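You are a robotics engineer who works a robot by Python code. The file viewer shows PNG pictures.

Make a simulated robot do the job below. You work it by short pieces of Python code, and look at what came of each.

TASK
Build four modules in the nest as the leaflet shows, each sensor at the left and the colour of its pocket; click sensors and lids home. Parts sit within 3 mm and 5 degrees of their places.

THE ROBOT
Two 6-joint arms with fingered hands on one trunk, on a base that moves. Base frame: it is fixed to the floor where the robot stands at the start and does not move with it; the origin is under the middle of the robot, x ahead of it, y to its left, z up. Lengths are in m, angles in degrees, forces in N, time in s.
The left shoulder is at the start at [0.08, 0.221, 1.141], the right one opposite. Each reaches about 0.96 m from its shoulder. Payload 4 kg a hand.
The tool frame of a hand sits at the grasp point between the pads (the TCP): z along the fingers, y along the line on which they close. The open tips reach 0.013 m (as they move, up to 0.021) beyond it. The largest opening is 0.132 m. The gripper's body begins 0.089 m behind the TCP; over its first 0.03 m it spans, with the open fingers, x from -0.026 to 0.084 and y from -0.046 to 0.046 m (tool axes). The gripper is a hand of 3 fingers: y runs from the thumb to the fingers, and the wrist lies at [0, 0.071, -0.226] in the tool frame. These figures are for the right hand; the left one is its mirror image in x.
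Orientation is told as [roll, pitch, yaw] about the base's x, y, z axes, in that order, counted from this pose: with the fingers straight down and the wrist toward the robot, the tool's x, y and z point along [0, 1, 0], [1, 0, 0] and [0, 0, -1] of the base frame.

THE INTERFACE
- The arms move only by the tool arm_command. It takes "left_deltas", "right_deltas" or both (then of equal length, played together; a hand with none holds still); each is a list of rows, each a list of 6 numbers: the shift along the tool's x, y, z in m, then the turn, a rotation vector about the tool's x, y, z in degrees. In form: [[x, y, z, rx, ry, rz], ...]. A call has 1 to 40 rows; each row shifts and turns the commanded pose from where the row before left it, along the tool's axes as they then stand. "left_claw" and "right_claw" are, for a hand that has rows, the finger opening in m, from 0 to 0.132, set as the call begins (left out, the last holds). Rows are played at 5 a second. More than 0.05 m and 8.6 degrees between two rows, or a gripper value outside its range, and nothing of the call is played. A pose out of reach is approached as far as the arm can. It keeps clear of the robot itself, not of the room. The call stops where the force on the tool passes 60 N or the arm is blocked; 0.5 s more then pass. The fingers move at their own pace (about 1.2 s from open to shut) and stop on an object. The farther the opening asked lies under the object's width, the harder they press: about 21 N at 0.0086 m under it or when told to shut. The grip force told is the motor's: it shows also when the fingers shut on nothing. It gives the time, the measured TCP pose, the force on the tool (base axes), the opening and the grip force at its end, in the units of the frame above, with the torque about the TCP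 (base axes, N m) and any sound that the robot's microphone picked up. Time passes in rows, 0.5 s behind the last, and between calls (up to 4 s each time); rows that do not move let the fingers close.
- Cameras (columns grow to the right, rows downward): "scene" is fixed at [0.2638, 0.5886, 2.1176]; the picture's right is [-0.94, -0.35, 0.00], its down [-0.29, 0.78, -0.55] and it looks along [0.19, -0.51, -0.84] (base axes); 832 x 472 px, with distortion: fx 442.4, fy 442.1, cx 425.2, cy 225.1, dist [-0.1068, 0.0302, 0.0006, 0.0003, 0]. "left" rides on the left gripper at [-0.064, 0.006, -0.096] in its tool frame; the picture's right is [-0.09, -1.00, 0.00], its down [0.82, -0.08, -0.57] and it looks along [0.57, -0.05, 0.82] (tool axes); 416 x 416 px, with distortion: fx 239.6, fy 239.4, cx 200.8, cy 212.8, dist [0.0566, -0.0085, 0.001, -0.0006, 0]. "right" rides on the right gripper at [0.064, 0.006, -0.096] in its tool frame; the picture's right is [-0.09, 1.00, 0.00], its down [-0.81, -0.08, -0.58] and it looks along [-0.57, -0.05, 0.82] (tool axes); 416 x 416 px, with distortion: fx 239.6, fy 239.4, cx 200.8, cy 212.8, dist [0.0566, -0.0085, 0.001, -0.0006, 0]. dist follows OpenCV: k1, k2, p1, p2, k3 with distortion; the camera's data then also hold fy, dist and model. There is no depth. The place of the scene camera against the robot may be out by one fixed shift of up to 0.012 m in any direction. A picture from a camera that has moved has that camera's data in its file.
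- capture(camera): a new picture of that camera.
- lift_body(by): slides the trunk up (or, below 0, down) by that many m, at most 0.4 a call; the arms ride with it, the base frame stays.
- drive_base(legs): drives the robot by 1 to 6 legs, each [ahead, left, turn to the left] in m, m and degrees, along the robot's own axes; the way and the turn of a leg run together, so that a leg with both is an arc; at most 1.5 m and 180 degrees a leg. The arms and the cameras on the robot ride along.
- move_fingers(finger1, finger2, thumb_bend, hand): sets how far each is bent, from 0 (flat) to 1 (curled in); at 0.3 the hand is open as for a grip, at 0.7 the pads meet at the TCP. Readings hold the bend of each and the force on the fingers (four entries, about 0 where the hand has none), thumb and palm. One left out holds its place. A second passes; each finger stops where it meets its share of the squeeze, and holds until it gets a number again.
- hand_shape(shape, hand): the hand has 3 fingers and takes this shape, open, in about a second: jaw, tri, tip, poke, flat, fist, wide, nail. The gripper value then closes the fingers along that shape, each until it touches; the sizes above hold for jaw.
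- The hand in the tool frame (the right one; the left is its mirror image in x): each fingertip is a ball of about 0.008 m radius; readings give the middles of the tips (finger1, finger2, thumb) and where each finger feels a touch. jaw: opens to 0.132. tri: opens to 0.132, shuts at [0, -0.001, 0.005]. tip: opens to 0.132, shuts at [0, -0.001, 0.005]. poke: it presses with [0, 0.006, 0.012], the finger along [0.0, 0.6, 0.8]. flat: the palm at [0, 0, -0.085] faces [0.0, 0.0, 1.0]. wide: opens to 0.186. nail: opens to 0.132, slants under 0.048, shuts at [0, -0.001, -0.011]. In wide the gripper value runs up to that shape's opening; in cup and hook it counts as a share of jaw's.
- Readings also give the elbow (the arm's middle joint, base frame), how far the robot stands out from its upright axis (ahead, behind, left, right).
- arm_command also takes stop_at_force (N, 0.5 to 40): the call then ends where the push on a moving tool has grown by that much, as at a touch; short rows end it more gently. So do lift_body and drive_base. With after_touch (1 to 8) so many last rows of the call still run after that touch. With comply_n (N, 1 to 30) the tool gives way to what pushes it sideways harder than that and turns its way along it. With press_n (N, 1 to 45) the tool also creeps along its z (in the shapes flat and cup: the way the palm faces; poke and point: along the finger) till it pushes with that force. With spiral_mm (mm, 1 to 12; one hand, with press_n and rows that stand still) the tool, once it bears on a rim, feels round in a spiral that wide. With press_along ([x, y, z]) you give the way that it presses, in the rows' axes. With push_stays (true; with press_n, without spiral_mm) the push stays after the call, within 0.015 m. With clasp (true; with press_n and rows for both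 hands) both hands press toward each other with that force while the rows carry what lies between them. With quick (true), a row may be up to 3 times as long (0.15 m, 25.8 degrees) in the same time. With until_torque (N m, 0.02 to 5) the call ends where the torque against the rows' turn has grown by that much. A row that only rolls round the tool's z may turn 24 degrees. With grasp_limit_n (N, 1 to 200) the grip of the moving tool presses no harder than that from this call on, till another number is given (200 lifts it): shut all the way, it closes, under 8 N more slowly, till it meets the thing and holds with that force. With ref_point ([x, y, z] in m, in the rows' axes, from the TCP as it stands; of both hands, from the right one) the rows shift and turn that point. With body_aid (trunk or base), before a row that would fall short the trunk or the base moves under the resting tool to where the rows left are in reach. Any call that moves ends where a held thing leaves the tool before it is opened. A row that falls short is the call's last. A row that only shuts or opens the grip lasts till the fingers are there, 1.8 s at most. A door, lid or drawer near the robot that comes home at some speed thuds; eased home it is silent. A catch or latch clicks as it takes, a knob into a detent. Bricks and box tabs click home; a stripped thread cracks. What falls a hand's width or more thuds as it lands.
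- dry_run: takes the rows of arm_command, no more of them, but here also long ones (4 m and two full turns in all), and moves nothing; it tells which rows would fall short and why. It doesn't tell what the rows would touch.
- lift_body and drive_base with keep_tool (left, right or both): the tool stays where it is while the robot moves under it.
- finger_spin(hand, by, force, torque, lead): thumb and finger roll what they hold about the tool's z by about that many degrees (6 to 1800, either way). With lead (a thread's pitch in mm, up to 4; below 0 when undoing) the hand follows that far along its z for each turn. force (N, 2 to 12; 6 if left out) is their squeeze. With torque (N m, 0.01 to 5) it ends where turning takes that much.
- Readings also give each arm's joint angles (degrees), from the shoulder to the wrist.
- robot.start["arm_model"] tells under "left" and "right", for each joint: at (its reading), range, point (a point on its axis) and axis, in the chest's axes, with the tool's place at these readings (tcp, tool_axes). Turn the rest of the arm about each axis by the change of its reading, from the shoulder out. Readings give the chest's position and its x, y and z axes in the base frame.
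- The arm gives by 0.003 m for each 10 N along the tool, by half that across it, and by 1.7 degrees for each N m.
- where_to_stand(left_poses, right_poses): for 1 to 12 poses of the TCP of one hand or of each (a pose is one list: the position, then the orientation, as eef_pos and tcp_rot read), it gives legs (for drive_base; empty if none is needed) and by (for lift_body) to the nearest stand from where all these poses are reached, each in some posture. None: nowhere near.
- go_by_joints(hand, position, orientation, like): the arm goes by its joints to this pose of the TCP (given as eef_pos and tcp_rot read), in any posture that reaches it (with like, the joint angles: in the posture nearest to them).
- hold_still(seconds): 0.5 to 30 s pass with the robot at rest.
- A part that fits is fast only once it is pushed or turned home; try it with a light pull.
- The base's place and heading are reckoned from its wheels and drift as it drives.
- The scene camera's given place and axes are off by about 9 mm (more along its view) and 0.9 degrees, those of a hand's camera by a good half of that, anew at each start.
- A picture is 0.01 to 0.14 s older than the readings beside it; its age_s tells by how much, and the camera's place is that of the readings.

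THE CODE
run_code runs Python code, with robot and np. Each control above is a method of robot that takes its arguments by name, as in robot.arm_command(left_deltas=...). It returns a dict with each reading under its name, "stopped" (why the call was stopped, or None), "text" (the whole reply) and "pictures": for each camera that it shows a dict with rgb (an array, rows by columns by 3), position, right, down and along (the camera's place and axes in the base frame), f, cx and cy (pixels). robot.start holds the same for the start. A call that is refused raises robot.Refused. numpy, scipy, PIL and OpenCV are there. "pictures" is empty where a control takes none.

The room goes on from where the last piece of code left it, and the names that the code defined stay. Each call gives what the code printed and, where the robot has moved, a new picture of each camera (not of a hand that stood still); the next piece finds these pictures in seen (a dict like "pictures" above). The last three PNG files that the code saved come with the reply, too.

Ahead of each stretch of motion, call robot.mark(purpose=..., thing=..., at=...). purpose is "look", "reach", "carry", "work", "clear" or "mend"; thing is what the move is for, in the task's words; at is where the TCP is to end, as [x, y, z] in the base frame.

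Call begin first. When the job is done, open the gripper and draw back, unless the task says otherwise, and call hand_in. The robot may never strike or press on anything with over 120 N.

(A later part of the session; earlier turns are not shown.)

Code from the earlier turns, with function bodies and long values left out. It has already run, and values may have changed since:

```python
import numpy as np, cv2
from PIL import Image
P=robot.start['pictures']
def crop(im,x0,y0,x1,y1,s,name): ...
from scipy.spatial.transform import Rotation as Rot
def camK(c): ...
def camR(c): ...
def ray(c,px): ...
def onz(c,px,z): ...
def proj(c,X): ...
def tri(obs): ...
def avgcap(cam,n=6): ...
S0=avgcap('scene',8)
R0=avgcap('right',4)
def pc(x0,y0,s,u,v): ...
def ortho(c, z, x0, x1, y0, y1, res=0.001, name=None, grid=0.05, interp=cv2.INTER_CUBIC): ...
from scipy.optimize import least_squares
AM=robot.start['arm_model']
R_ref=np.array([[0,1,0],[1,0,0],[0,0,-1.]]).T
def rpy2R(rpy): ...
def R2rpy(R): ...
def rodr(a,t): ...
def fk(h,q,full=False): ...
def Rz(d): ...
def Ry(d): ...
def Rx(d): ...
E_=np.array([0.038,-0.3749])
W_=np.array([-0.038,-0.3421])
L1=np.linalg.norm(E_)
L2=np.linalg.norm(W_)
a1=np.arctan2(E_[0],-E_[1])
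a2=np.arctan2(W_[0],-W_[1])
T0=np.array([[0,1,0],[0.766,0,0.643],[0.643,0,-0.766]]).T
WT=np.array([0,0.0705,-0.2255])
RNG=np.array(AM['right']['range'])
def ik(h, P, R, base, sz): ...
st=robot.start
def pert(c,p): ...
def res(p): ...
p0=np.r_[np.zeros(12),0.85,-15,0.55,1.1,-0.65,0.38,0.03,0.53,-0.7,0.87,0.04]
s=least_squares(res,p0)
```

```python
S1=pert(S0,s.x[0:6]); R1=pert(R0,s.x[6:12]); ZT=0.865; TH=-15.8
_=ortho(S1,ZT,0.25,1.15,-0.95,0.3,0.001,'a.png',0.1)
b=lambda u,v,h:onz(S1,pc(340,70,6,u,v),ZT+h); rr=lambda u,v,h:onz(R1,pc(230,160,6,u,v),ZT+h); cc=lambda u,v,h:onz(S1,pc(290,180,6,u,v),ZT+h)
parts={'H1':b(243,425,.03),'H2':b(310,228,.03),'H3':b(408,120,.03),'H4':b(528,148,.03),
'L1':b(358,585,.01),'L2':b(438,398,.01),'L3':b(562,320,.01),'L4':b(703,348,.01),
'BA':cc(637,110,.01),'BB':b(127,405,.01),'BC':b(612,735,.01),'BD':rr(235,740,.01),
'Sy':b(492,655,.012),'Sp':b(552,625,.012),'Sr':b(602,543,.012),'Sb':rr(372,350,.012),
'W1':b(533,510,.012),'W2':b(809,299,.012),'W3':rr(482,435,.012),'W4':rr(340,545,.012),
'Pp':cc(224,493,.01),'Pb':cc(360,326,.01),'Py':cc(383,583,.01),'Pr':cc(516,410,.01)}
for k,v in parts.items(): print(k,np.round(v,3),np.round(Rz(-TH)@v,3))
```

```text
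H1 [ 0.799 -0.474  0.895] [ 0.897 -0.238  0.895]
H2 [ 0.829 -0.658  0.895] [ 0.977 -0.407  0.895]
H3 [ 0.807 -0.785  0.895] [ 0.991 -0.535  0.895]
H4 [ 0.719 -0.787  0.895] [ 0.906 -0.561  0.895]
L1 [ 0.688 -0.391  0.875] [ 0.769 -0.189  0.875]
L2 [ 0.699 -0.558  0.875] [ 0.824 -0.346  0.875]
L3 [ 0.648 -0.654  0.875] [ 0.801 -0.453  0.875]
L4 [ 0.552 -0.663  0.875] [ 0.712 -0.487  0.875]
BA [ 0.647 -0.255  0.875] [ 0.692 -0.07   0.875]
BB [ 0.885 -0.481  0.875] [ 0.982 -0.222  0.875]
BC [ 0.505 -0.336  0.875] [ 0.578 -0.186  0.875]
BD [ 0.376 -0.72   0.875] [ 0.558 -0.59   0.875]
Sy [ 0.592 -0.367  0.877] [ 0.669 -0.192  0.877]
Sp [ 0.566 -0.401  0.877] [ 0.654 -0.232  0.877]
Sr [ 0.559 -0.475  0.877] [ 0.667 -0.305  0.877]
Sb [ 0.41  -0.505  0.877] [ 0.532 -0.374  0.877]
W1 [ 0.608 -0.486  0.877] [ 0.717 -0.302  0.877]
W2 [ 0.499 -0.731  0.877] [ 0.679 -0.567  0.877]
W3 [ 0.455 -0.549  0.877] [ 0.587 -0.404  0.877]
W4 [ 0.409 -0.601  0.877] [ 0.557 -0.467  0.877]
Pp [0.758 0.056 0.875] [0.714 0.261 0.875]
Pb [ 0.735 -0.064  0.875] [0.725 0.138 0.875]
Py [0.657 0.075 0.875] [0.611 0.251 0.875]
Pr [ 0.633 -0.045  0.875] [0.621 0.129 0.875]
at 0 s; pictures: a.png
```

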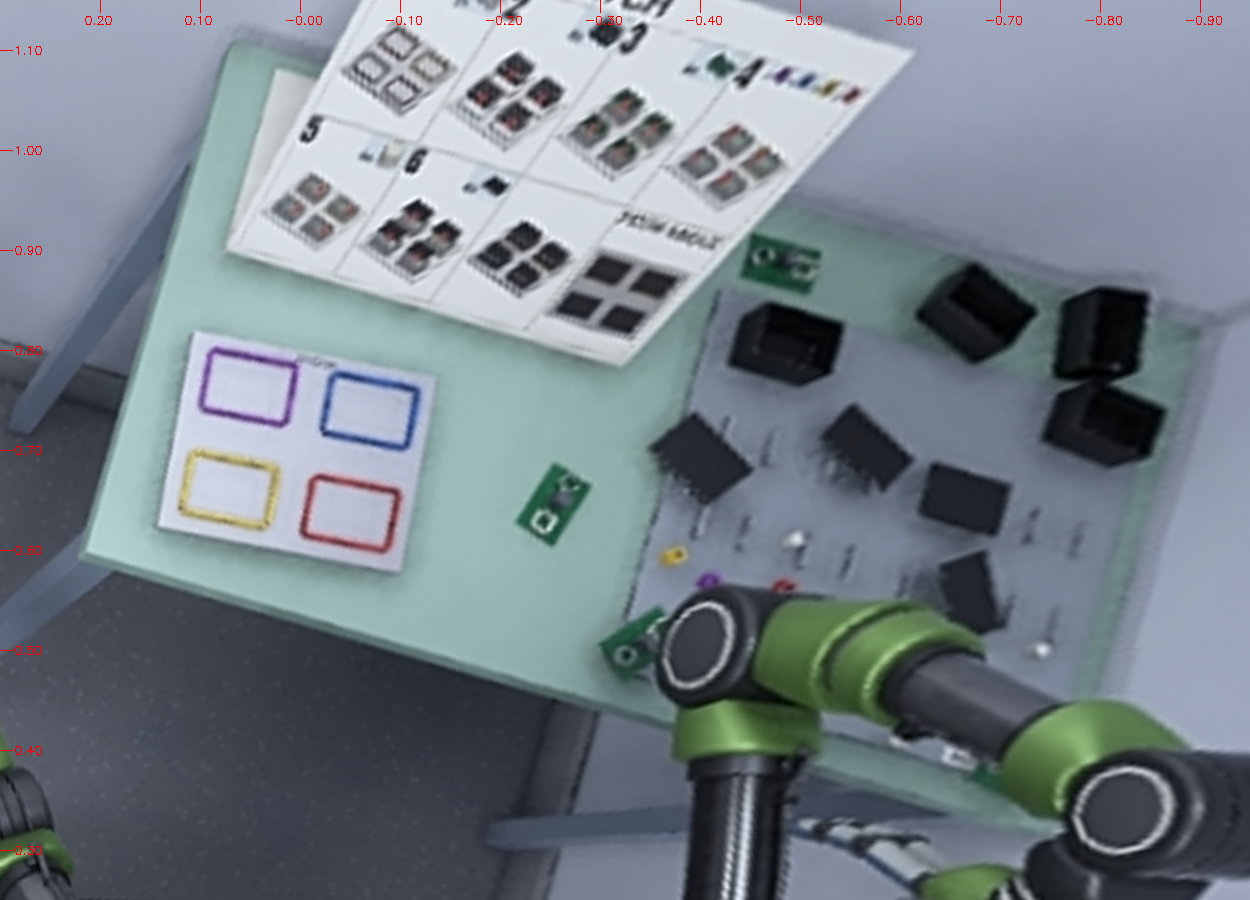

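```python
def Rdown(yaw): return Rz(yaw)@R_ref
def ikb(h,P,R,base,sz):
    o=[x for x in ik(h,P,R,base,sz) if x[1][5]<0]
    return o[0] if o else None
def okpose(P,R,base,sz,mg=4):
    o=ikb('right',P,R,base,sz)
    if o is None or o[0]<mg: return False
    B=Rz(-TH); W=B@o[3]; C=B@(P+R@np.array([0.07,0.006,-0.096]))
    if W[0]>1.055-0.075 or W[1]<-0.66+0.075: return False
    if C[0]>1.055-0.03 or C[1]<-0.66+0.03: return False
    if o[2][2]<ZT+0.09: return False
    return True
def intervals(P,base,sz,dz=(0,0.06)):
    ys=np.arange(-180,180,5); f=[all(okpose(P+[0,0,d],Rdown(y),base,sz) for d in dz) for y in ys]
    return ''.join('#' if x else '.' for x in f)
def stand(su,sv,hd=TH):
    S=Rz(TH)@np.array([su,sv,0]); o=S-Rz(hd)@np.array([0.0796,-0.221,0]); return (o[0],o[1],hd)
print('    '+''.join('%-9d'%y for y in range(-180,180,45)))
for su,sv,sz in((0.40,-0.2,1.36),(0.42,-0.15,1.42),(0.47,-0.18,1.5)):
    print(su,sv,sz,np.round(stand(su,sv),3))
    for k,v in parts.items(): print('%-3s'%k,intervals(v,stand(su,sv),sz))
```

```text
-180     -135     -90      -45      0        45       90       135      
0.4 -0.2 1.36 [  0.314  -0.067 -15.8  ]
H1  ############.........................................#############.....#
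H2  #######............................................############.....####
H3  ####.................................................########.....######
H4  ...........................................#################.....###....
L1  ###########.............................................###########.....
L2  ########...........................................############.....####
L3  ######.........................................#############.....#######
L4  ###...........................................############.....#########
BA  .....##########..............................................###########
BB  ######..............................................###############....#
BC  ........................................................................
BD  .........................................############.....#.............
Sy  .......###...............................................###............
Sp  ........#..............................................#................
Sr  ######..............................................#######............#
Sb  ........................................................................
W1  #######..............................................##########.....####
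W2  ............................................############.....####.......
W3  #..............................................#####................####
W4  .............................................##########.....##########..
Pp  ######.....###############.....................................#########
Pb  ####.....#############.........................................#########
Py  ########.....#############........................................######
Pr  ######.....############............................................#####
0.42 -0.15 1.42 [  0.347  -0.024 -15.8  ]
H1  #############.....................................###############.....##
H2  #######............................................###########....######
H3  ##...................................................########...########
H4  .........................................##################....#####....
L1  ############........................................##############....##
L2  ##########.....................................###############....######
L3  ########...................................################.....########
L4  #####.....................................###############.....##########
BA  ...#############.........................................##############.
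BB  ######..............................................##############....##
BC  .........#..........................................#...................
BD  .....................................################....##.............
Sy  ###########.........................................##############...###
Sp  #########.........................................##############...#####
Sr  #######........................................##############....#######
Sb  .........................................##############...##############
W1  ########........................................##############....######
W2  ........................................################....#####.......
W3  ##........................................##############....############
W4  ........................................##############....##############
Pp  ######....#################...................................##########
Pb  ####....###############......................................###########
Py  ########....################.....................................#######
Pr  ######....##############........................................########
0.47 -0.18 1.5 [  0.387  -0.067 -15.8  ]
H1  ###############.................................##################....##
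H2  #######............................................############...######
H3  ####.................................................########...########
H4  ......................................#####################....#####....
L1  ################..................................#################....#
L2  ############................................###################...######
L3  ##########...............................###################...#########
L4  #######................................##################....###########
BA  #...#################...................................################
BB  ######..............................................###############...##
BC  ##############.....................................#################.###
BD  ..................................##################....###.............
Sy  ###############...................................#################...##
Sp  #############...................................#################..#####
Sr  ##########..................................#################...########
Sb  #...................................##################..################
W1  ###########..................................##################...######
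W2  .....................................##################....######.......
W3  ####..................................#################...##############
W4  ##..................................#################...################
Pp  ########...#####################...........................#############
Pb  ######...###################................................############
Py  ##########....###################..............................#########
Pr  ########....#################..................................#########
at 0 s; pictures: none, as the robot has not moved
```

```python
leg=np.array([0.587,0.159,0])
def legclear(base):
    d=Rz(-base[2])@(leg-[base[0],base[1],0]); e=np.maximum(np.abs(d[:2])-0.14,0); return np.linalg.norm(e)-0.13
out=[]
for su in(0.42,0.45,0.48):
  for sv in(-0.16,-0.2,-0.24):
    for sz in(1.46,1.5,1.54):
      bs=stand(su,sv,8)
      n={k:intervals(parts[k],bs,sz).count('#') for k in('H1','H2','H3','H4','BB','BC','BD','BA','Pp','Pb','Py','Pr','L1','L2')}
      out.append((su,sv,sz,round(legclear(bs),3),n))
for o in out: print(o[:4],' '.join('%s%3d'%kv for kv in o[4].items()))
```

```text
(0.42, -0.16, 1.46, np.float64(0.095)) H1 32 H2 24 H3 15 H4 22 BB 22 BC 30 BD 19 BA 30 Pp 37 Pb 33 Py 34 Pr 31 L1 31 L2 34
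(0.42, -0.16, 1.5, np.float64(0.095)) H1 38 H2 25 H3  0 H4 18 BB 22 BC 36 BD 21 BA 34 Pp 42 Pb 37 Py 39 Pr 36 L1 36 L2 38
(0.42, -0.16, 1.54, np.float64(0.095)) H1 42 H2 24 H3  0 H4 13 BB 22 BC 40 BD 21 BA 40 Pp 48 Pb 42 Py 43 Pr 40 L1 40 L2 42
(0.42, -0.2, 1.46, np.float64(0.119)) H1 32 H2 24 H3 19 H4 24 BB 22 BC 31 BD 18 BA 32 Pp 40 Pb 34 Py 36 Pr 32 L1 31 L2 33
(0.42, -0.2, 1.5, np.float64(0.119)) H1 37 H2 24 H3 14 H4 20 BB 22 BC 35 BD 20 BA 35 Pp 45 Pb 38 Py 40 Pr 36 L1 36 L2 38
(0.42, -0.2, 1.54, np.float64(0.119)) H1 42 H2 25 H3  0 H4 16 BB 22 BC 39 BD 22 BA 38 Pp 39 Pb 42 Py 46 Pr 40 L1 39 L2 42
(0.42, -0.24, 1.46, np.float64(0.146)) H1 33 H2 24 H3 19 H4 24 BB 22 BC 32 BD 17 BA 31 Pp 44 Pb 35 Py 38 Pr 33 L1 32 L2 33
(0.42, -0.24, 1.5, np.float64(0.146)) H1 37 H2 24 H3 19 H4 25 BB 23 BC 35 BD 20 BA 35 Pp 37 Pb 40 Py 42 Pr 38 L1 34 L2 38
(0.42, -0.24, 1.54, np.float64(0.146)) H1 42 H2 24 H3 11 H4 20 BB 23 BC 39 BD 22 BA 39 Pp 28 Pb 46 Py 46 Pr 42 L1 38 L2 42
(0.45, -0.16, 1.46, np.float64(0.07)) H1 33 H2 24 H3 20 H4 25 BB 22 BC 30 BD 19 BA 32 Pp 36 Pb 33 Py 34 Pr 31 L1 31 L2 33
(0.45, -0.16, 1.5, np.float64(0.07)) H1 36 H2 24 H3 16 H4 21 BB 22 BC 34 BD 20 BA 34 Pp 40 Pb 36 Py 38 Pr 35 L1 35 L2 36
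(0.45, -0.16, 1.54, np.float64(0.07)) H1 41 H2 25 H3  0 H4 17 BB 22 BC 38 BD 20 BA 38 Pp 46 Pb 41 Py 42 Pr 39 L1 39 L2 40
(0.45, -0.2, 1.46, np.float64(0.096)) H1 33 H2 24 H3 19 H4 25 BB 22 BC 32 BD 19 BA 30 Pp 38 Pb 33 Py 35 Pr 32 L1 31 L2 32
(0.45, -0.2, 1.5, np.float64(0.096)) H1 36 H2 24 H3 19 H4 25 BB 22 BC 36 BD 22 BA 34 Pp 44 Pb 38 Py 40 Pr 35 L1 35 L2 36
(0.45, -0.2, 1.54, np.float64(0.096)) H1 40 H2 24 H3 12 H4 21 BB 22 BC 40 BD 22 BA 40 Pp 46 Pb 42 Py 44 Pr 40 L1 39 L2 40
(0.45, -0.24, 1.46, np.float64(0.126)) H1 33 H2 24 H3 19 H4 23 BB 22 BC 31 BD 18 BA 32 Pp 42 Pb 35 Py 37 Pr 33 L1 31 L2 32
(0.45, -0.24, 1.5, np.float64(0.126)) H1 35 H2 24 H3 20 H4 25 BB 22 BC 34 BD 20 BA 35 Pp 42 Pb 38 Py 41 Pr 37 L1 34 L2 36
(0.45, -0.24, 1.54, np.float64(0.126)) H1 40 H2 24 H3 20 H4 25 BB 23 BC 38 BD 22 BA 38 Pp 33 Pb 43 Py 49 Pr 41 L1 39 L2 40
(0.48, -0.16, 1.46, np.float64(0.047)) H1 32 H2 24 H3 19 H4 26 BB 22 BC 28 BD 16 BA 31 Pp 35 Pb 34 Py 34 Pr 31 L1 31 L2 32
(0.48, -0.16, 1.5, np.float64(0.047)) H1 35 H2 24 H3 19 H4 25 BB 22 BC 34 BD 18 BA 36 Pp 40 Pb 36 Py 37 Pr 34 L1 35 L2 36
(0.48, -0.16, 1.54, np.float64(0.047)) H1 38 H2 24 H3 15 H4 22 BB 22 BC 38 BD 18 BA 39 Pp 44 Pb 40 Py 42 Pr 39 L1 39 L2 40
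(0.48, -0.2, 1.46, np.float64(0.076)) H1 31 H2 24 H3 19 H4 24 BB 22 BC 26 BD 17 BA 31 Pp 38 Pb 33 Py 35 Pr 31 L1 31 L2 32
(0.48, -0.2, 1.5, np.float64(0.076)) H1 35 H2 24 H3 20 H4 26 BB 22 BC 34 BD 18 BA 34 Pp 42 Pb 36 Py 38 Pr 36 L1 35 L2 35
(0.48, -0.2, 1.54, np.float64(0.076)) H1 39 H2 24 H3 20 H4 25 BB 22 BC 40 BD 18 BA 38 Pp 48 Pb 40 Py 43 Pr 40 L1 38 L2 40
(0.48, -0.24, 1.46, np.float64(0.108)) H1 31 H2 24 H3 19 H4 22 BB 22 BC 31 BD 16 BA 30 Pp 40 Pb 34 Py 37 Pr 32 L1 32 L2 32
(0.48, -0.24, 1.5, np.float64(0.108)) H1 35 H2 24 H3 19 H4 24 BB 22 BC 35 BD 18 BA 35 Pp 47 Pb 38 Py 42 Pr 36 L1 35 L2 35
(0.48, -0.24, 1.54, np.float64(0.108)) H1 40 H2 25 H3 20 H4 27 BB 23 BC 39 BD 18 BA 40 Pp 38 Pb 43 Py 48 Pr 40 L1 38 L2 38
at 0 s; pictures: none, as the robot has not moved
```

```python
BASE=stand(0.47,-0.21,8); SZ=1.532; print(BASE,legclear(BASE))
TB=Rz(TH)
CAM={}
for h in('left','right'):
    c=P[h]; Rt=rpy2R(st[h+'_tcp_rot']); CAM[h]=(Rt.T@(c['position']-np.array(st[h+'_eef_pos'])), camR(c)@Rt)
    print(h,np.round(CAM[h][0],4),np.round(CAM[h][1],3))
def lookpose(h,cpos,tgt,roll=0):
    a=np.array(tgt)-cpos; a/=np.linalg.norm(a); r=np.cross(a,[0,0,1.]); r/=np.linalg.norm(r); d=np.cross(a,r)
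    Rc=Rz(roll).T@np.array([r,d,a]); Rt=Rc.T@CAM[h][1]
    return cpos-Rt@CAM[h][0],Rt
def segd(a,b,c,d):
    t=np.linspace(0,1,12)[:,None]; A=a+(b-a)*t;B=c+(d-c)*t
    return np.min(np.linalg.norm(A[:,None]-B[None],axis=2))
def shoulder(h,base,sz): return np.array([base[0],base[1],sz])+Rz(base[2])@np.array([0.0796,0.221 if h=='left' else -0.221,0])
rs=[]
for k in('Pp','Py'):
    for y in range(-180,180,30):
        for dz in(0.01,0.1):
            o=ikb('right',parts[k]+[0,0,dz],Rdown(y-10),BASE,SZ)
            if o and o[0]>0: rs.append((o[2],o[3],parts[k]+[0,0,dz]))
nest=TB@np.array([0.668,0.195,0.89]); out=[]
for ph in(75,90,105,120,135):
  for el in(30,40):
    for roll in(0,-30,30,-60,60,90,-90,180):
        D=0.42; cp=nest+TB@Rz(ph)@np.array([D*np.cos(np.radians(el)),0,D*np.sin(np.radians(el))])
        Pl,Rl=lookpose('left',cp,nest,roll); o=ikb('left',Pl,Rl,BASE,SZ)
        if not o or o[0]<5: continue
        Sh=shoulder('left',BASE,SZ)
        cl=min(segd(a,b,c,d) for a,b in((Sh,o[2]),(o[2],o[3]),(o[3],Pl)) for e,w,p in rs for c,d in((e,w),(w,p)))
        out.append((ph,el,roll,round(cl,3),np.round(o[1]),np.round(Pl,3),np.round(o[3][2],2)))
for o in out: print(*o)
for cp,tg in(((0.62,0.12,1.17),(0.86,0.14,0.95)),((0.70,0.06,1.15),(0.915,0.06,1.0))):
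    Pr_,Rr_=lookpose('right',TB@np.array(cp),TB@np.array(tg)); print(np.round(Pr_,3),np.round(R2rpy(Rr_),1),[(round(o[0]),np.round(o[1])) for o in ik('right',Pr_,Rr_,BASE,SZ)])
```

```text
(np.float64(0.28548101149624006), np.float64(-0.12226643039475402), 8) 0.09004966464329078
left [-0.0644  0.0056 -0.0955] [[-0.094 -0.996 -0.002]
 [ 0.815 -0.076 -0.574]
 [ 0.571 -0.055  0.819]]
right [ 0.0639  0.0048 -0.0975] [[-0.091  0.996 -0.001]
 [-0.814 -0.075 -0.576]
 [-0.573 -0.052  0.818]]
75 30 180 0.112 [ 19.  27.   0.  73.  48. -96. 134.] [0.831 0.234 1.041] 1.24
75 40 90 0.118 [   3.   49.    0.   38.  -11. -108. -162.] [0.814 0.207 1.086] 1.26
75 40 180 0.095 [ 15.  20.   0.  94.  42. -98. 139.] [0.815 0.208 1.084] 1.3
90 30 90 0.154 [  14.   51.    0.   24.   -2. -102. -159.] [0.766 0.26  1.043] 1.2
90 30 180 0.141 [ 26.  16.   0.  91.  47. -94. 143.] [0.767 0.261 1.041] 1.24
90 40 180 0.115 [ 21.  11.   0. 107.  39. -96. 148.] [0.759 0.232 1.084] 1.3
105 30 180 0.145 [ 34.   4.   0. 106.  45. -92. 150.] [0.699 0.271 1.041] 1.24
105 40 180 0.104 [ 26.   1.   0. 120.  35. -93. 156.] [0.699 0.24  1.084] 1.3
120 30 180 0.136 [ 41.  -9.   0. 120.  43. -87. 156.] [0.63  0.262 1.041] 1.24
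120 40 180 0.096 [ 30. -11.   0. 132.  29. -88. 164.] [0.638 0.233 1.084] 1.3
135 30 180 0.132 [ 48. -24.   0. 132.  40. -80. 160.] [0.566 0.237 1.041] 1.24
[ 0.716 -0.071  1.094] [  82.7   -5.2 -100.3] [(2, array([-61., -20.,   0., 110., -76., -41., 170.])), (37, array([-61., -20.,   0., 110., 104.,  41., -10.]))]
[ 0.784 -0.16   1.086] [  90.2   -5.2 -105.8] [(-1, array([ -39.,  -23.,    0.,  106.,  -99.,  -23., -173.])), (41, array([-39., -23.,   0., 106.,  81.,  23.,   7.]))]
at 0 s; pictures: none, as the robot has not moved
```

```python
for cp,tg in(((0.58,-0.02,1.16),(0.78,0.16,0.90)),((0.58,0.02,1.14),(0.74,0.18,0.90)),((0.74,-0.04,1.15),(0.915,0.06,1.0)),((0.75,0.0,1.15),(0.915,0.08,1.0)),((0.70,-0.28,1.14),(0.87,-0.33,0.87))):
    Pr_,Rr_=lookpose('right',TB@np.array(cp),TB@np.array(tg),180); print(np.round(Pr_,3),np.round(TB.T@Pr_,3),np.round(R2rpy(Rr_),1),[(round(o[0]),np.round(o[1])) for o in ik('right',Pr_,Rr_,BASE,SZ)])
for ph in(90,100,110):
  for D in(0.48,0.52):
        el=28; cp=nest+TB@Rz(ph)@np.array([D*np.cos(np.radians(el)),0,D*np.sin(np.radians(el))])
        Pl,Rl=lookpose('left',cp,nest,180); o=ikb('left',Pl,Rl,BASE,SZ)
        Sh=shoulder('left',BASE,SZ)
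        cl=min(segd(a,b,c,d) for a,b in((Sh,o[2]),(o[2],o[3]),(o[3],Pl)) for e,w,p in rs for c,d in((e,w),(w,p)))
        print(ph,D,round(cl,3),np.round(o[1]),np.round(Pl,3),np.round(R2rpy(Rl)))
import inspect
print([m for m in dir(robot) if not m.startswith('_')])
```

```text
[ 0.625 -0.14   1.076] [0.64  0.035 1.076] [-10.8   1.  121.3] [(-5, array([ -48.,  -11.,    0.,  132.,  -49., -120.,  -87.])), (-5, array([-48., -11.,   0., 132., 131., 120.,  93.]))]
[ 0.63  -0.1    1.053] [0.634 0.075 1.053] [ -8.1   0.8 124.4] [(-4, array([ -50.,   -6.,    0.,  123.,  -47., -119.,  -86.])), (-4, array([-50.,  -6.,   0., 123., 133., 119.,  94.]))]
[ 0.79  -0.217  1.077] [0.819 0.006 1.077] [-18.1   1.7 108.9] [(11, array([ -20.,   -2.,    0.,  121.,  -46., -104.,  -92.])), (11, array([-20.,  -2.,   0., 121., 134., 104.,  88.]))]
[ 0.808 -0.188  1.073] [0.829 0.039 1.073] [-15.5   1.4 105.1] [(6, array([ -23.,    5.,    0.,  113.,  -47., -109.,  -88.])), (6, array([-23.,   5.,   0., 113., 133., 109.,  92.]))]
[ 0.649 -0.492  1.04 ] [ 0.759 -0.296  1.04 ] [ 1.9 -0.1 63. ] [(0, array([  27.,   -8.,    0.,  123.,  -44., -115., -103.])), (0, array([ 27.,  -8.,   0., 123., 136., 115.,  77.]))]
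90 0.48 0.159 [ 31.  24.   0.  81.  49. -97. 140.] [0.783 0.317 1.06 ] [ 27.   2. 159.]
90 0.52 0.169 [ 33.  30.   0.  75.  50. -99. 139.] [0.793 0.351 1.078] [ 27.   2. 159.]
100 0.48 0.181 [ 37.  16.   0.  93.  49. -97. 146.] [0.728 0.327 1.06 ] [ 27.   2. 169.]
100 0.52 0.19 [  39.   21.    0.   90.   50. -100.  145.] [0.731 0.362 1.078] [ 27.   2. 169.]
110 0.48 0.19 [ 43.   7.   0. 105.  48. -97. 150.] [0.672 0.328 1.06 ] [ 27.   2. 179.]
110 0.52 0.211 [  46.   12.    0.  102.   49. -100.  150.] [0.669 0.363 1.078] [ 27.   2. 179.]
['Refused', 'start']
at 0 s; pictures: none, as the robot has not moved
```

```python
def tobody0(Pw,Rw,base=BASE):
    B=Rz(base[2]); return B.T@(Pw-np.array([base[0],base[1],0])), B.T@Rw
cp=nest+TB@Rz(105)@np.array([0.5*np.cos(np.radians(28)),0,0.5*np.sin(np.radians(28))])
Pl,Rl=lookpose('left',cp,nest,180); ol=ikb('left',Pl,Rl,BASE,SZ); Pl0,Rl0=tobody0(Pl,Rl)
print(np.round(Pl0,3),np.round(R2rpy(Rl0),1),np.round(ol[1]))
PA,RA=lookpose('right',TB@np.array((0.60,0.0,1.12)),TB@np.array((0.69,0.18,0.88)),180); oa=ikb('right',PA,RA,BASE,SZ); PA0,RA0=tobody0(PA,RA)
print(np.round(PA,3),np.round(R2rpy(RA),1),np.round(PA0,3),np.round(R2rpy(RA0),1),oa[0],np.round(oa[1]))
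robot.mark(purpose='reach',thing='working height over the table',at=[0.237,-0.244,1.587])
r=robot.lift_body(by=0.39); print(r['text'])
robot.mark(purpose='clear',thing='left hand, out of the way of the table and the nest',at=list(map(float,Pl0)))
try:
    r=robot.go_by_joints(hand='left',position=list(map(float,Pl0)),orientation=list(map(float,R2rpy(Rl0))),like=list(map(float,ol[1]))); print(r['text'])
except robot.Refused as e: print('REF',e)
```

```text
[0.476 0.406 1.069] [ 26.9   2.4 166.4] [ 41.  14.   0.  98.  49. -98. 148.]
[ 0.625 -0.11   1.028] [ -4.8   0.5 142.8] [ 0.338 -0.035  1.028] [ -4.8   0.5 134.8] 9.007312677120169 [ -49.  -11.    0.  123.  -43. -106.  -99.]
time_s: 5.4
left_eef_pos: [0.69, 0.442, 0.9882]
left_tcp_rot: [10.6, -26.6, -2.6]
left_force: [0.1, 0.2, 0.7]
left_moment: [0.02, -0.01, -0.01]
left_opening: 0.1319
left_finger_force: 0.0
left_shape: jaw
left_bend: [0.3, 0.3, 0.3]
left_finger forces: [0.0, 0.0, 0.0, 0.0, 0.0, 0.0]
left_fingertips: [[-0.0118, 0.0741, 0.0054], [0.0119, 0.0736, 0.0056], [0.0001, -0.0747, 0.0041]]
left_joint angles: [17.8, 36.2, 0.0, 57.7, -12.7, -103.5, -16.4]
left_elbow: [0.319, 0.2951, 1.2358]
right_eef_pos: [0.2385, -0.2452, 1.575]
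right_tcp_rot: [0.1, 0.1, -0.1]
right_force: [-0.4, 0.0, 0.2]
right_moment: [-0.04, 0.02, -0.02]
right_opening: 0.1317
right_finger_force: 0.0
right_shape: jaw
right_bend: [0.3, 0.3, 0.3]
right_finger forces: [0.1, 0.0, 0.0, 0.0, 0.0, 0.0]
right_fingertips: [[0.0121, 0.0742, 0.0054], [-0.0119, 0.074, 0.0048], [0.0003, -0.0747, 0.0035]]
right_joint angles: [6.1, 80.9, 0.0, 131.6, 4.1, 107.7, -3.4]
right_elbow: [0.4556, -0.2641, 1.4936]
trunk travel left (down, up): [-0.768, 0.072]
robot x, y, heading: [0.0005, -0.003, 0.0]
stands out: [0.77, 0.29, 0.466, 0.315]
chest position: [0.0055, 0.001, 1.5148]
chest axes: [[1.0, 0.0, -0.0036], [0.0, 1.0, -0.0004], [0.0036, 0.0004, 1.0]]
stops so far: 1
stopped: the arm was blocked (arm near the robot's body); the commanded pose is now the measured one
time_s: 9.3
left_eef_pos: [0.4772, 0.4074, 1.0682]
left_tcp_rot: [26.9, 2.4, 166.4]
left_force: [0.2, 0.6, 0.1]
left_moment: [-0.02, -0.01, -0.01]
left_opening: 0.1319
left_finger_force: 0.0
left_shape: jaw
left_bend: [0.3, 0.3, 0.3]
left_finger forces: [0.1, 0.1, 0.0, 0.1, 0.0, 0.0]
left_fingertips: [[-0.0118, 0.0741, 0.0054], [0.0119, 0.0736, 0.0056], [0.0001, -0.0747, 0.0041]]
left_joint angles: [41.6, 14.3, 0.0, 100.0, 49.5, -100.4, 150.0]
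left_elbow: [0.1769, 0.3075, 1.1581]
right_eef_pos: [0.2381, -0.2427, 1.5754]
right_tcp_rot: [0.0, 0.1, -0.1]
right_force: [0.8, -0.3, 0.4]
right_moment: [0.0, 0.0, -0.03]
right_opening: 0.1317
right_finger_force: 0.2
right_shape: jaw
right_bend: [0.3, 0.3, 0.3]
right_finger forces: [0.0, 0.1, 0.1, 0.0, 0.0, 0.0]
right_fingertips: [[0.0121, 0.0742, 0.0054], [-0.0119, 0.074, 0.0048], [0.0003, -0.0747, 0.0035]]
right_joint angles: [6.1, 80.8, 0.0, 131.5, 4.1, 107.8, -3.4]
right_elbow: [0.4558, -0.2588, 1.4915]
trunk travel left (down, up): [-0.768, 0.072]
robot x, y, heading: [0.0005, -0.003, 0.0]
stands out: [0.563, 0.29, 0.591, 0.314]
chest position: [0.0034, 0.0006, 1.5147]
chest axes: [[1.0, 0.0, -0.0026], [0.0, 1.0, -0.0005], [0.0026, 0.0005, 1.0]]
stops so far: 1
at 9 s; pictures: scene, right, left
```

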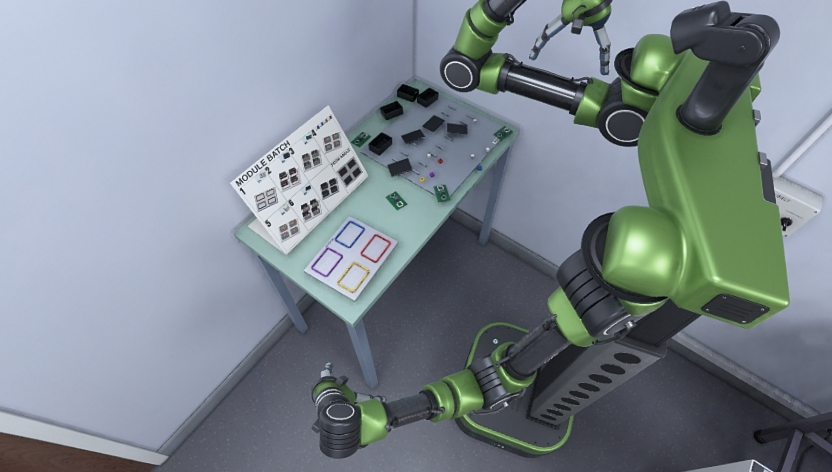

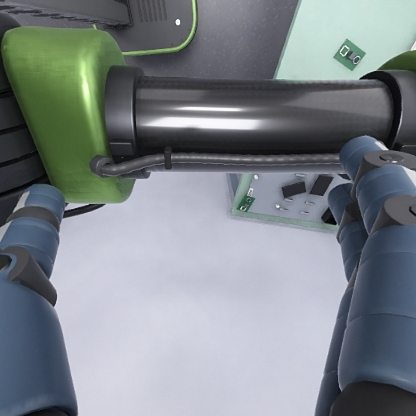

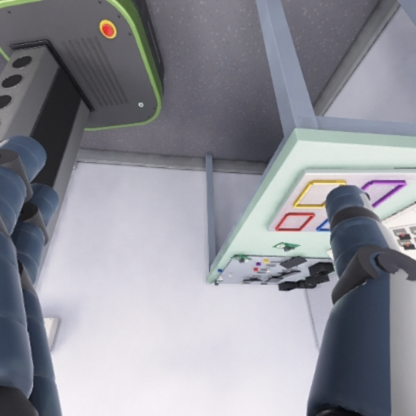

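```python
S2=avgcap('scene',8); Lc0=avgcap('left',4); Rc1=avgcap('right',4)
crop(Lc0['rgb'],195,115,416,305,5,'a.png')
crop(S2['rgb'],340,70,530,220,6,'b.png')
```

```text
at 9 s; pictures: a.png, b.png
```

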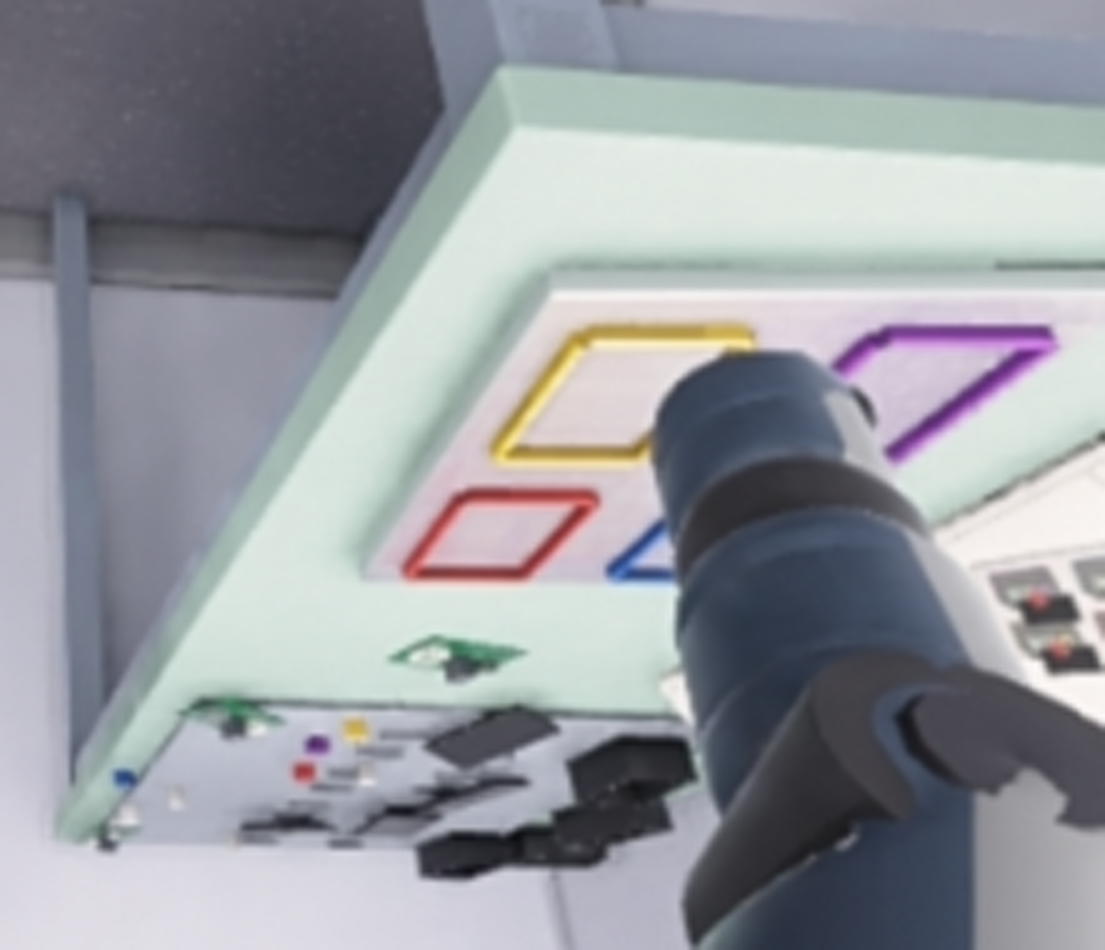

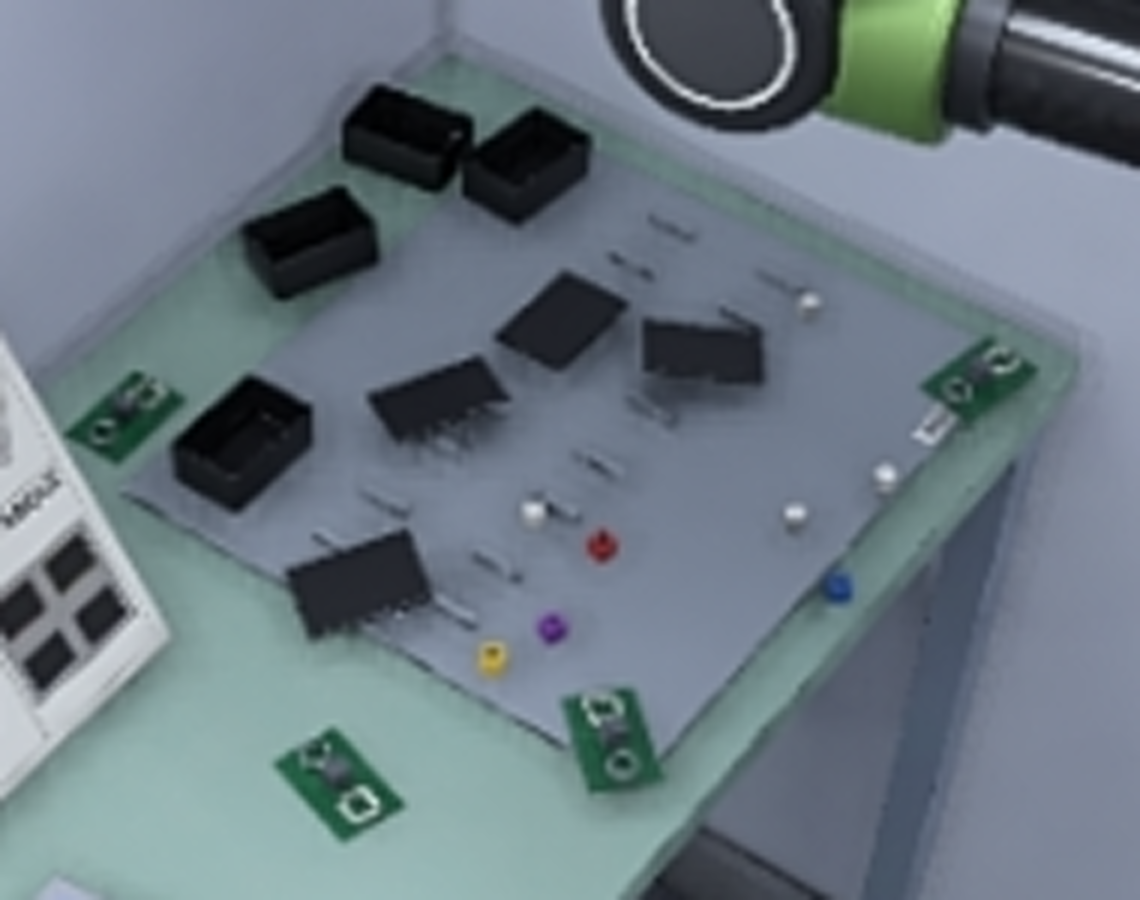

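```python
S2p=pert(S2,s.x[0:6])
print(tri([(S2p,pc(220,200,5,668,622)),(Lc0,pc(195,115,5,514,126))]))
print(tri([(S2p,pc(290,180,6,390,722)),(Lc0,pc(195,115,5,553,290))]))
print(tri([(S2p,pc(290,180,6,650,370)),(Lc0,pc(195,115,5,368,578))]))
print(tri([(S2p,pc(340,70,6,492,657)),(Lc0,pc(195,115,5,356,729))]))
SZ=1.515
oa=ikb('right',PA,RA,BASE,SZ); print(oa[0],np.round(oa[1]))
q0=np.array(r['right_joint angles']); 
for t in np.linspace(0,1,11):
    P_,T_,pts,axs=fk('right',q0+(oa[1]-q0)*t,True); print(round(t,1),np.round(P_+[0,0,SZ],3),np.round(pts[3]+[0,0,SZ],2),np.round(pts[5]+[0,0,SZ],2))
```

```text
(array([0.5988351 , 0.20819347, 0.84823548]), [array([0.3, 0.1]), array([ 0.7, -0. ])])
(array([0.62274649, 0.14039093, 0.86260507]), [array([0.5, 0.1]), array([ 0.9, -0. ])])
(array([ 0.57832104, -0.09924001,  0.86511281]), [array([-0.3, -0.1]), array([-0.5, -0.1])])
(array([ 0.59451028, -0.37378454,  0.86580622]), [array([-0., -0.]), array([-0., -0.])])
6.777169734594764 [ -49.  -10.    0.  126.  -43. -108. -101.]
0.0 [ 0.23  -0.245  1.577] [ 0.45 -0.26  1.49] [ 0.3  -0.25  1.8 ]
0.1 [ 0.17  -0.199  1.61 ] [ 0.44 -0.22  1.43] [ 0.35 -0.22  1.76]
0.2 [ 0.154 -0.157  1.685] [ 0.43 -0.19  1.38] [ 0.39 -0.19  1.72]
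0.3 [ 0.202 -0.112  1.763] [ 0.4  -0.16  1.32] [ 0.41 -0.16  1.67]
0.4 [ 0.303 -0.056  1.802] [ 0.36 -0.14  1.28] [ 0.43 -0.12  1.61]
0.5 [0.428 0.01  1.768] [ 0.31 -0.13  1.23] [ 0.43 -0.08  1.55]
0.6 [0.533 0.075 1.655] [ 0.26 -0.13  1.2 ] [ 0.42 -0.05  1.49]
0.7 [0.58  0.115 1.482] [ 0.2  -0.14  1.17] [ 0.39 -0.02  1.43]
0.8 [0.555 0.112 1.291] [ 0.15 -0.17  1.15] [0.36 0.   1.36]
0.9 [0.465 0.058 1.128] [ 0.1  -0.2   1.14] [0.32 0.01 1.31]
1.0 [ 0.336 -0.035  1.029] [ 0.06 -0.24  1.14] [0.27 0.   1.25]
at 9 s; pictures: none, as the robot has not moved
```

```python
ZT=0.85
robot.mark(purpose='reach',thing='ready pose of the right hand, facing the nest and the leaflet',at=list(map(float,PA0)))
try:
    r=robot.go_by_joints(hand='right',position=list(map(float,PA0)),orientation=list(map(float,R2rpy(RA0))),like=list(map(float,oa[1]))); print(r['text'])
except robot.Refused as e: print('REF',e)
```

```text
time_s: 16.5
left_eef_pos: [0.4756, 0.4072, 1.0671]
left_tcp_rot: [26.9, 2.4, 166.3]
left_force: [-0.3, 0.4, 0.6]
left_moment: [0.02, 0.03, 0.0]
left_opening: 0.1319
left_finger_force: 0.0
left_shape: jaw
left_bend: [0.3, 0.3, 0.3]
left_finger forces: [0.1, 0.0, 0.0, 0.1, 0.0, 0.0]
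left_fingertips: [[-0.0118, 0.0741, 0.0054], [0.0119, 0.0736, 0.0056], [0.0001, -0.0747, 0.0041]]
left_joint angles: [41.5, 14.3, 0.0, 99.9, 49.4, -100.3, 149.9]
left_elbow: [0.1769, 0.3075, 1.1581]
right_eef_pos: [0.3397, -0.0339, 1.0277]
right_tcp_rot: [-4.7, 0.6, 134.9]
right_force: [-0.1, 0.5, 0.0]
right_moment: [0.0, -0.01, 0.02]
right_opening: 0.1317
right_finger_force: 0.3
right_shape: jaw
right_bend: [0.3, 0.3, 0.3]
right_finger forces: [0.0, 0.0, 0.1, 0.0, 0.0, 0.1]
right_fingertips: [[0.0121, 0.0742, 0.0054], [-0.0119, 0.074, 0.0048], [0.0003, -0.0747, 0.0035]]
right_joint angles: [-49.2, -10.2, 0.0, 125.6, -43.4, -108.2, -100.8]
right_elbow: [0.0623, -0.2425, 1.1404]
trunk travel left (down, up): [-0.768, 0.072]
robot x, y, heading: [0.0005, -0.003, 0.0]
stands out: [0.562, 0.29, 0.592, 0.324]
chest position: [0.0019, 0.0019, 1.5154]
chest axes: [[1.0, 0.0, -0.0015], [0.0, 1.0, -0.0009], [0.0015, 0.0009, 1.0]]
stops so far: 1
at 16 s; pictures: scene, right
```

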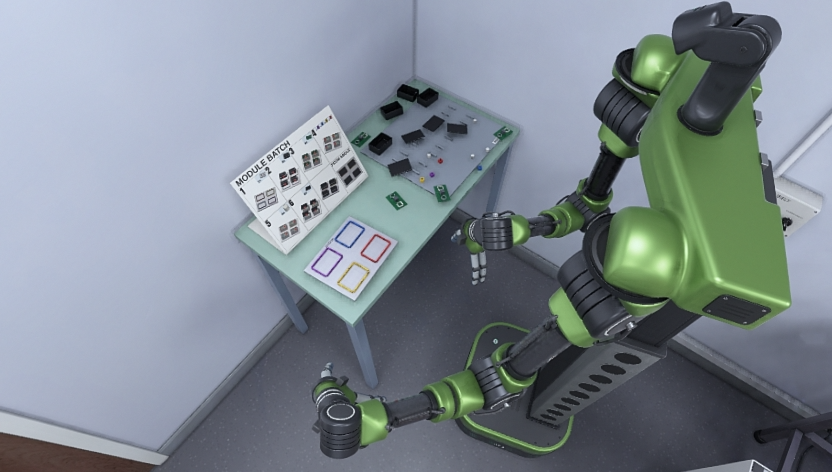

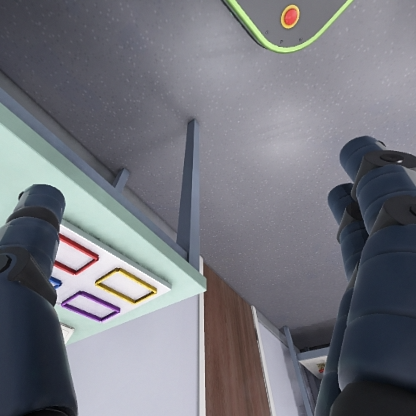

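```python
Rc2=avgcap('right',3); S3=avgcap('scene',6)
BASE=stand(0.478,-0.218,8); print(BASE,legclear(BASE))
d=Rz(-4)@np.array([BASE[0]-0.0005,BASE[1]+0.003,0])
robot.mark(purpose='reach',thing='stand at the table',at=[0.63,-0.12,1.028])
r=robot.drive_base(legs=[[float(d[0]),float(d[1]),8.0]]); print(r['text'])
```

```text
(np.float64(0.2910005134681497), np.float64(-0.13214241631931292), 8) 0.09128955983958131
time_s: 19.5
left_eef_pos: [0.7107, 0.3366, 1.0672]
left_tcp_rot: [26.9, 2.3, 174.2]
left_force: [-0.1, -0.1, 0.0]
left_moment: [-0.01, -0.03, -0.02]
left_opening: 0.1319
left_finger_force: 0.1
left_shape: jaw
left_bend: [0.3, 0.3, 0.3]
left_finger forces: [0.0, 0.1, 0.0, 0.0, 0.0, 0.0]
left_fingertips: [[-0.0118, 0.0741, 0.0054], [0.0119, 0.0736, 0.0056], [0.0001, -0.0747, 0.0041]]
left_joint angles: [41.6, 14.3, 0.0, 99.9, 49.5, -100.3, 149.9]
left_elbow: [0.4283, 0.197, 1.1655]
right_eef_pos: [0.6335, -0.1192, 1.0284]
right_tcp_rot: [-4.6, 0.5, 142.6]
right_force: [0.3, -0.1, -0.4]
right_moment: [-0.01, 0.0, 0.0]
right_opening: 0.1317
right_finger_force: 0.0
right_shape: jaw
right_bend: [0.3, 0.3, 0.3]
right_finger forces: [0.0, 0.0, 0.0, 0.1, 0.1, 0.1]
right_fingertips: [[0.0121, 0.0742, 0.0054], [-0.0119, 0.074, 0.0048], [0.0003, -0.0747, 0.0035]]
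right_joint angles: [-49.3, -10.2, 0.0, 125.7, -43.4, -108.3, -100.8]
right_elbow: [0.3852, -0.3647, 1.1405]
trunk travel left (down, up): [-0.768, 0.072]
robot x, y, heading: [0.2927, -0.1304, 7.7]
stands out: [0.561, 0.29, 0.592, 0.324]
chest position: [0.2965, -0.1279, 1.5156]
chest axes: [[0.9909, 0.1345, -0.0009], [-0.1345, 0.9909, -0.0012], [0.0007, 0.0013, 1.0]]
stops so far: 1
at 19 s; pictures: scene, right, left
```

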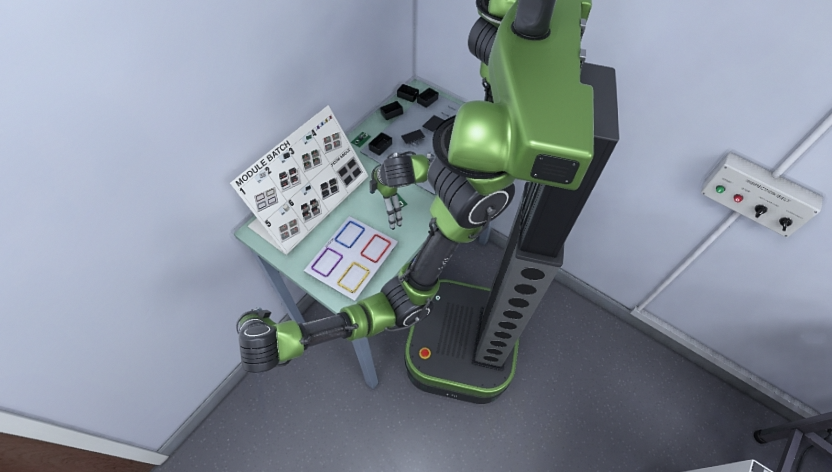

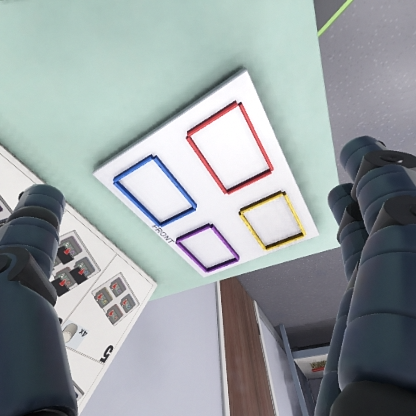

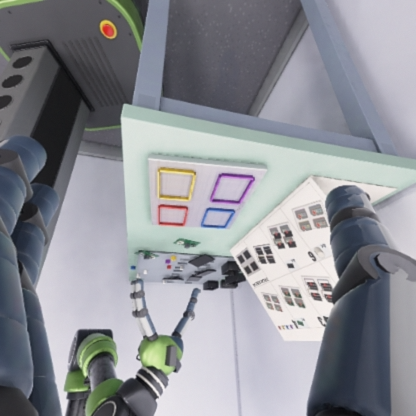

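```python
BASE=(0.2927,-0.1304,7.7); SZ=1.5156
VIEWS={}
def view(name,n=4,cam='right'):
    c=avgcap(cam,n); c['P']=np.array(r[cam+'_eef_pos']); c['R']=rpy2R(r[cam+'_tcp_rot']); c['hand']=cam; VIEWS[name]=c; return c
A=view('A',6); LA=view('LA',6,'left'); S4=avgcap('scene',6)
def crop180(im,x0,y0,x1,y1,s,name):
    c=cv2.resize(im[y0:y1,x0:x1],None,fx=s,fy=s,interpolation=cv2.INTER_CUBIC)[::-1,::-1]; Image.fromarray(c).save(name)
crop180(A['rgb'],40,220,170,370,7,'a.png')
crop(A['rgb'],80,55,330,290,4,'b.png')
print({k:v for k,v in A.items() if k!='rgb'})
```

```text
{'position': array([ 0.5846, -0.1724,  1.12  ]), 'right': array([-0.7349,  0.6781, -0.0008]), 'down': array([0.5213, 0.5658, 0.6389]), 'along': array([ 0.4336,  0.4691, -0.7694]), 'f': 239.6, 'cx': 200.8, 'cy': 212.8, 'fy': 239.4, 'dist': array([ 0.0566, -0.0085,  0.001 , -0.0006,  0.    ]), 'model': 'radial', 'age_s': 0.025, 't': None, 'P': array([ 0.6335, -0.1192,  1.0284]), 'R': array([[-0.60486343, -0.79438437,  0.05562105],
       [-0.79228079,  0.60735271,  0.05842798],
       [-0.08019587, -0.00872654, -0.99674092]]), 'hand': 'right'}
at 19 s; pictures: a.png, b.png
```

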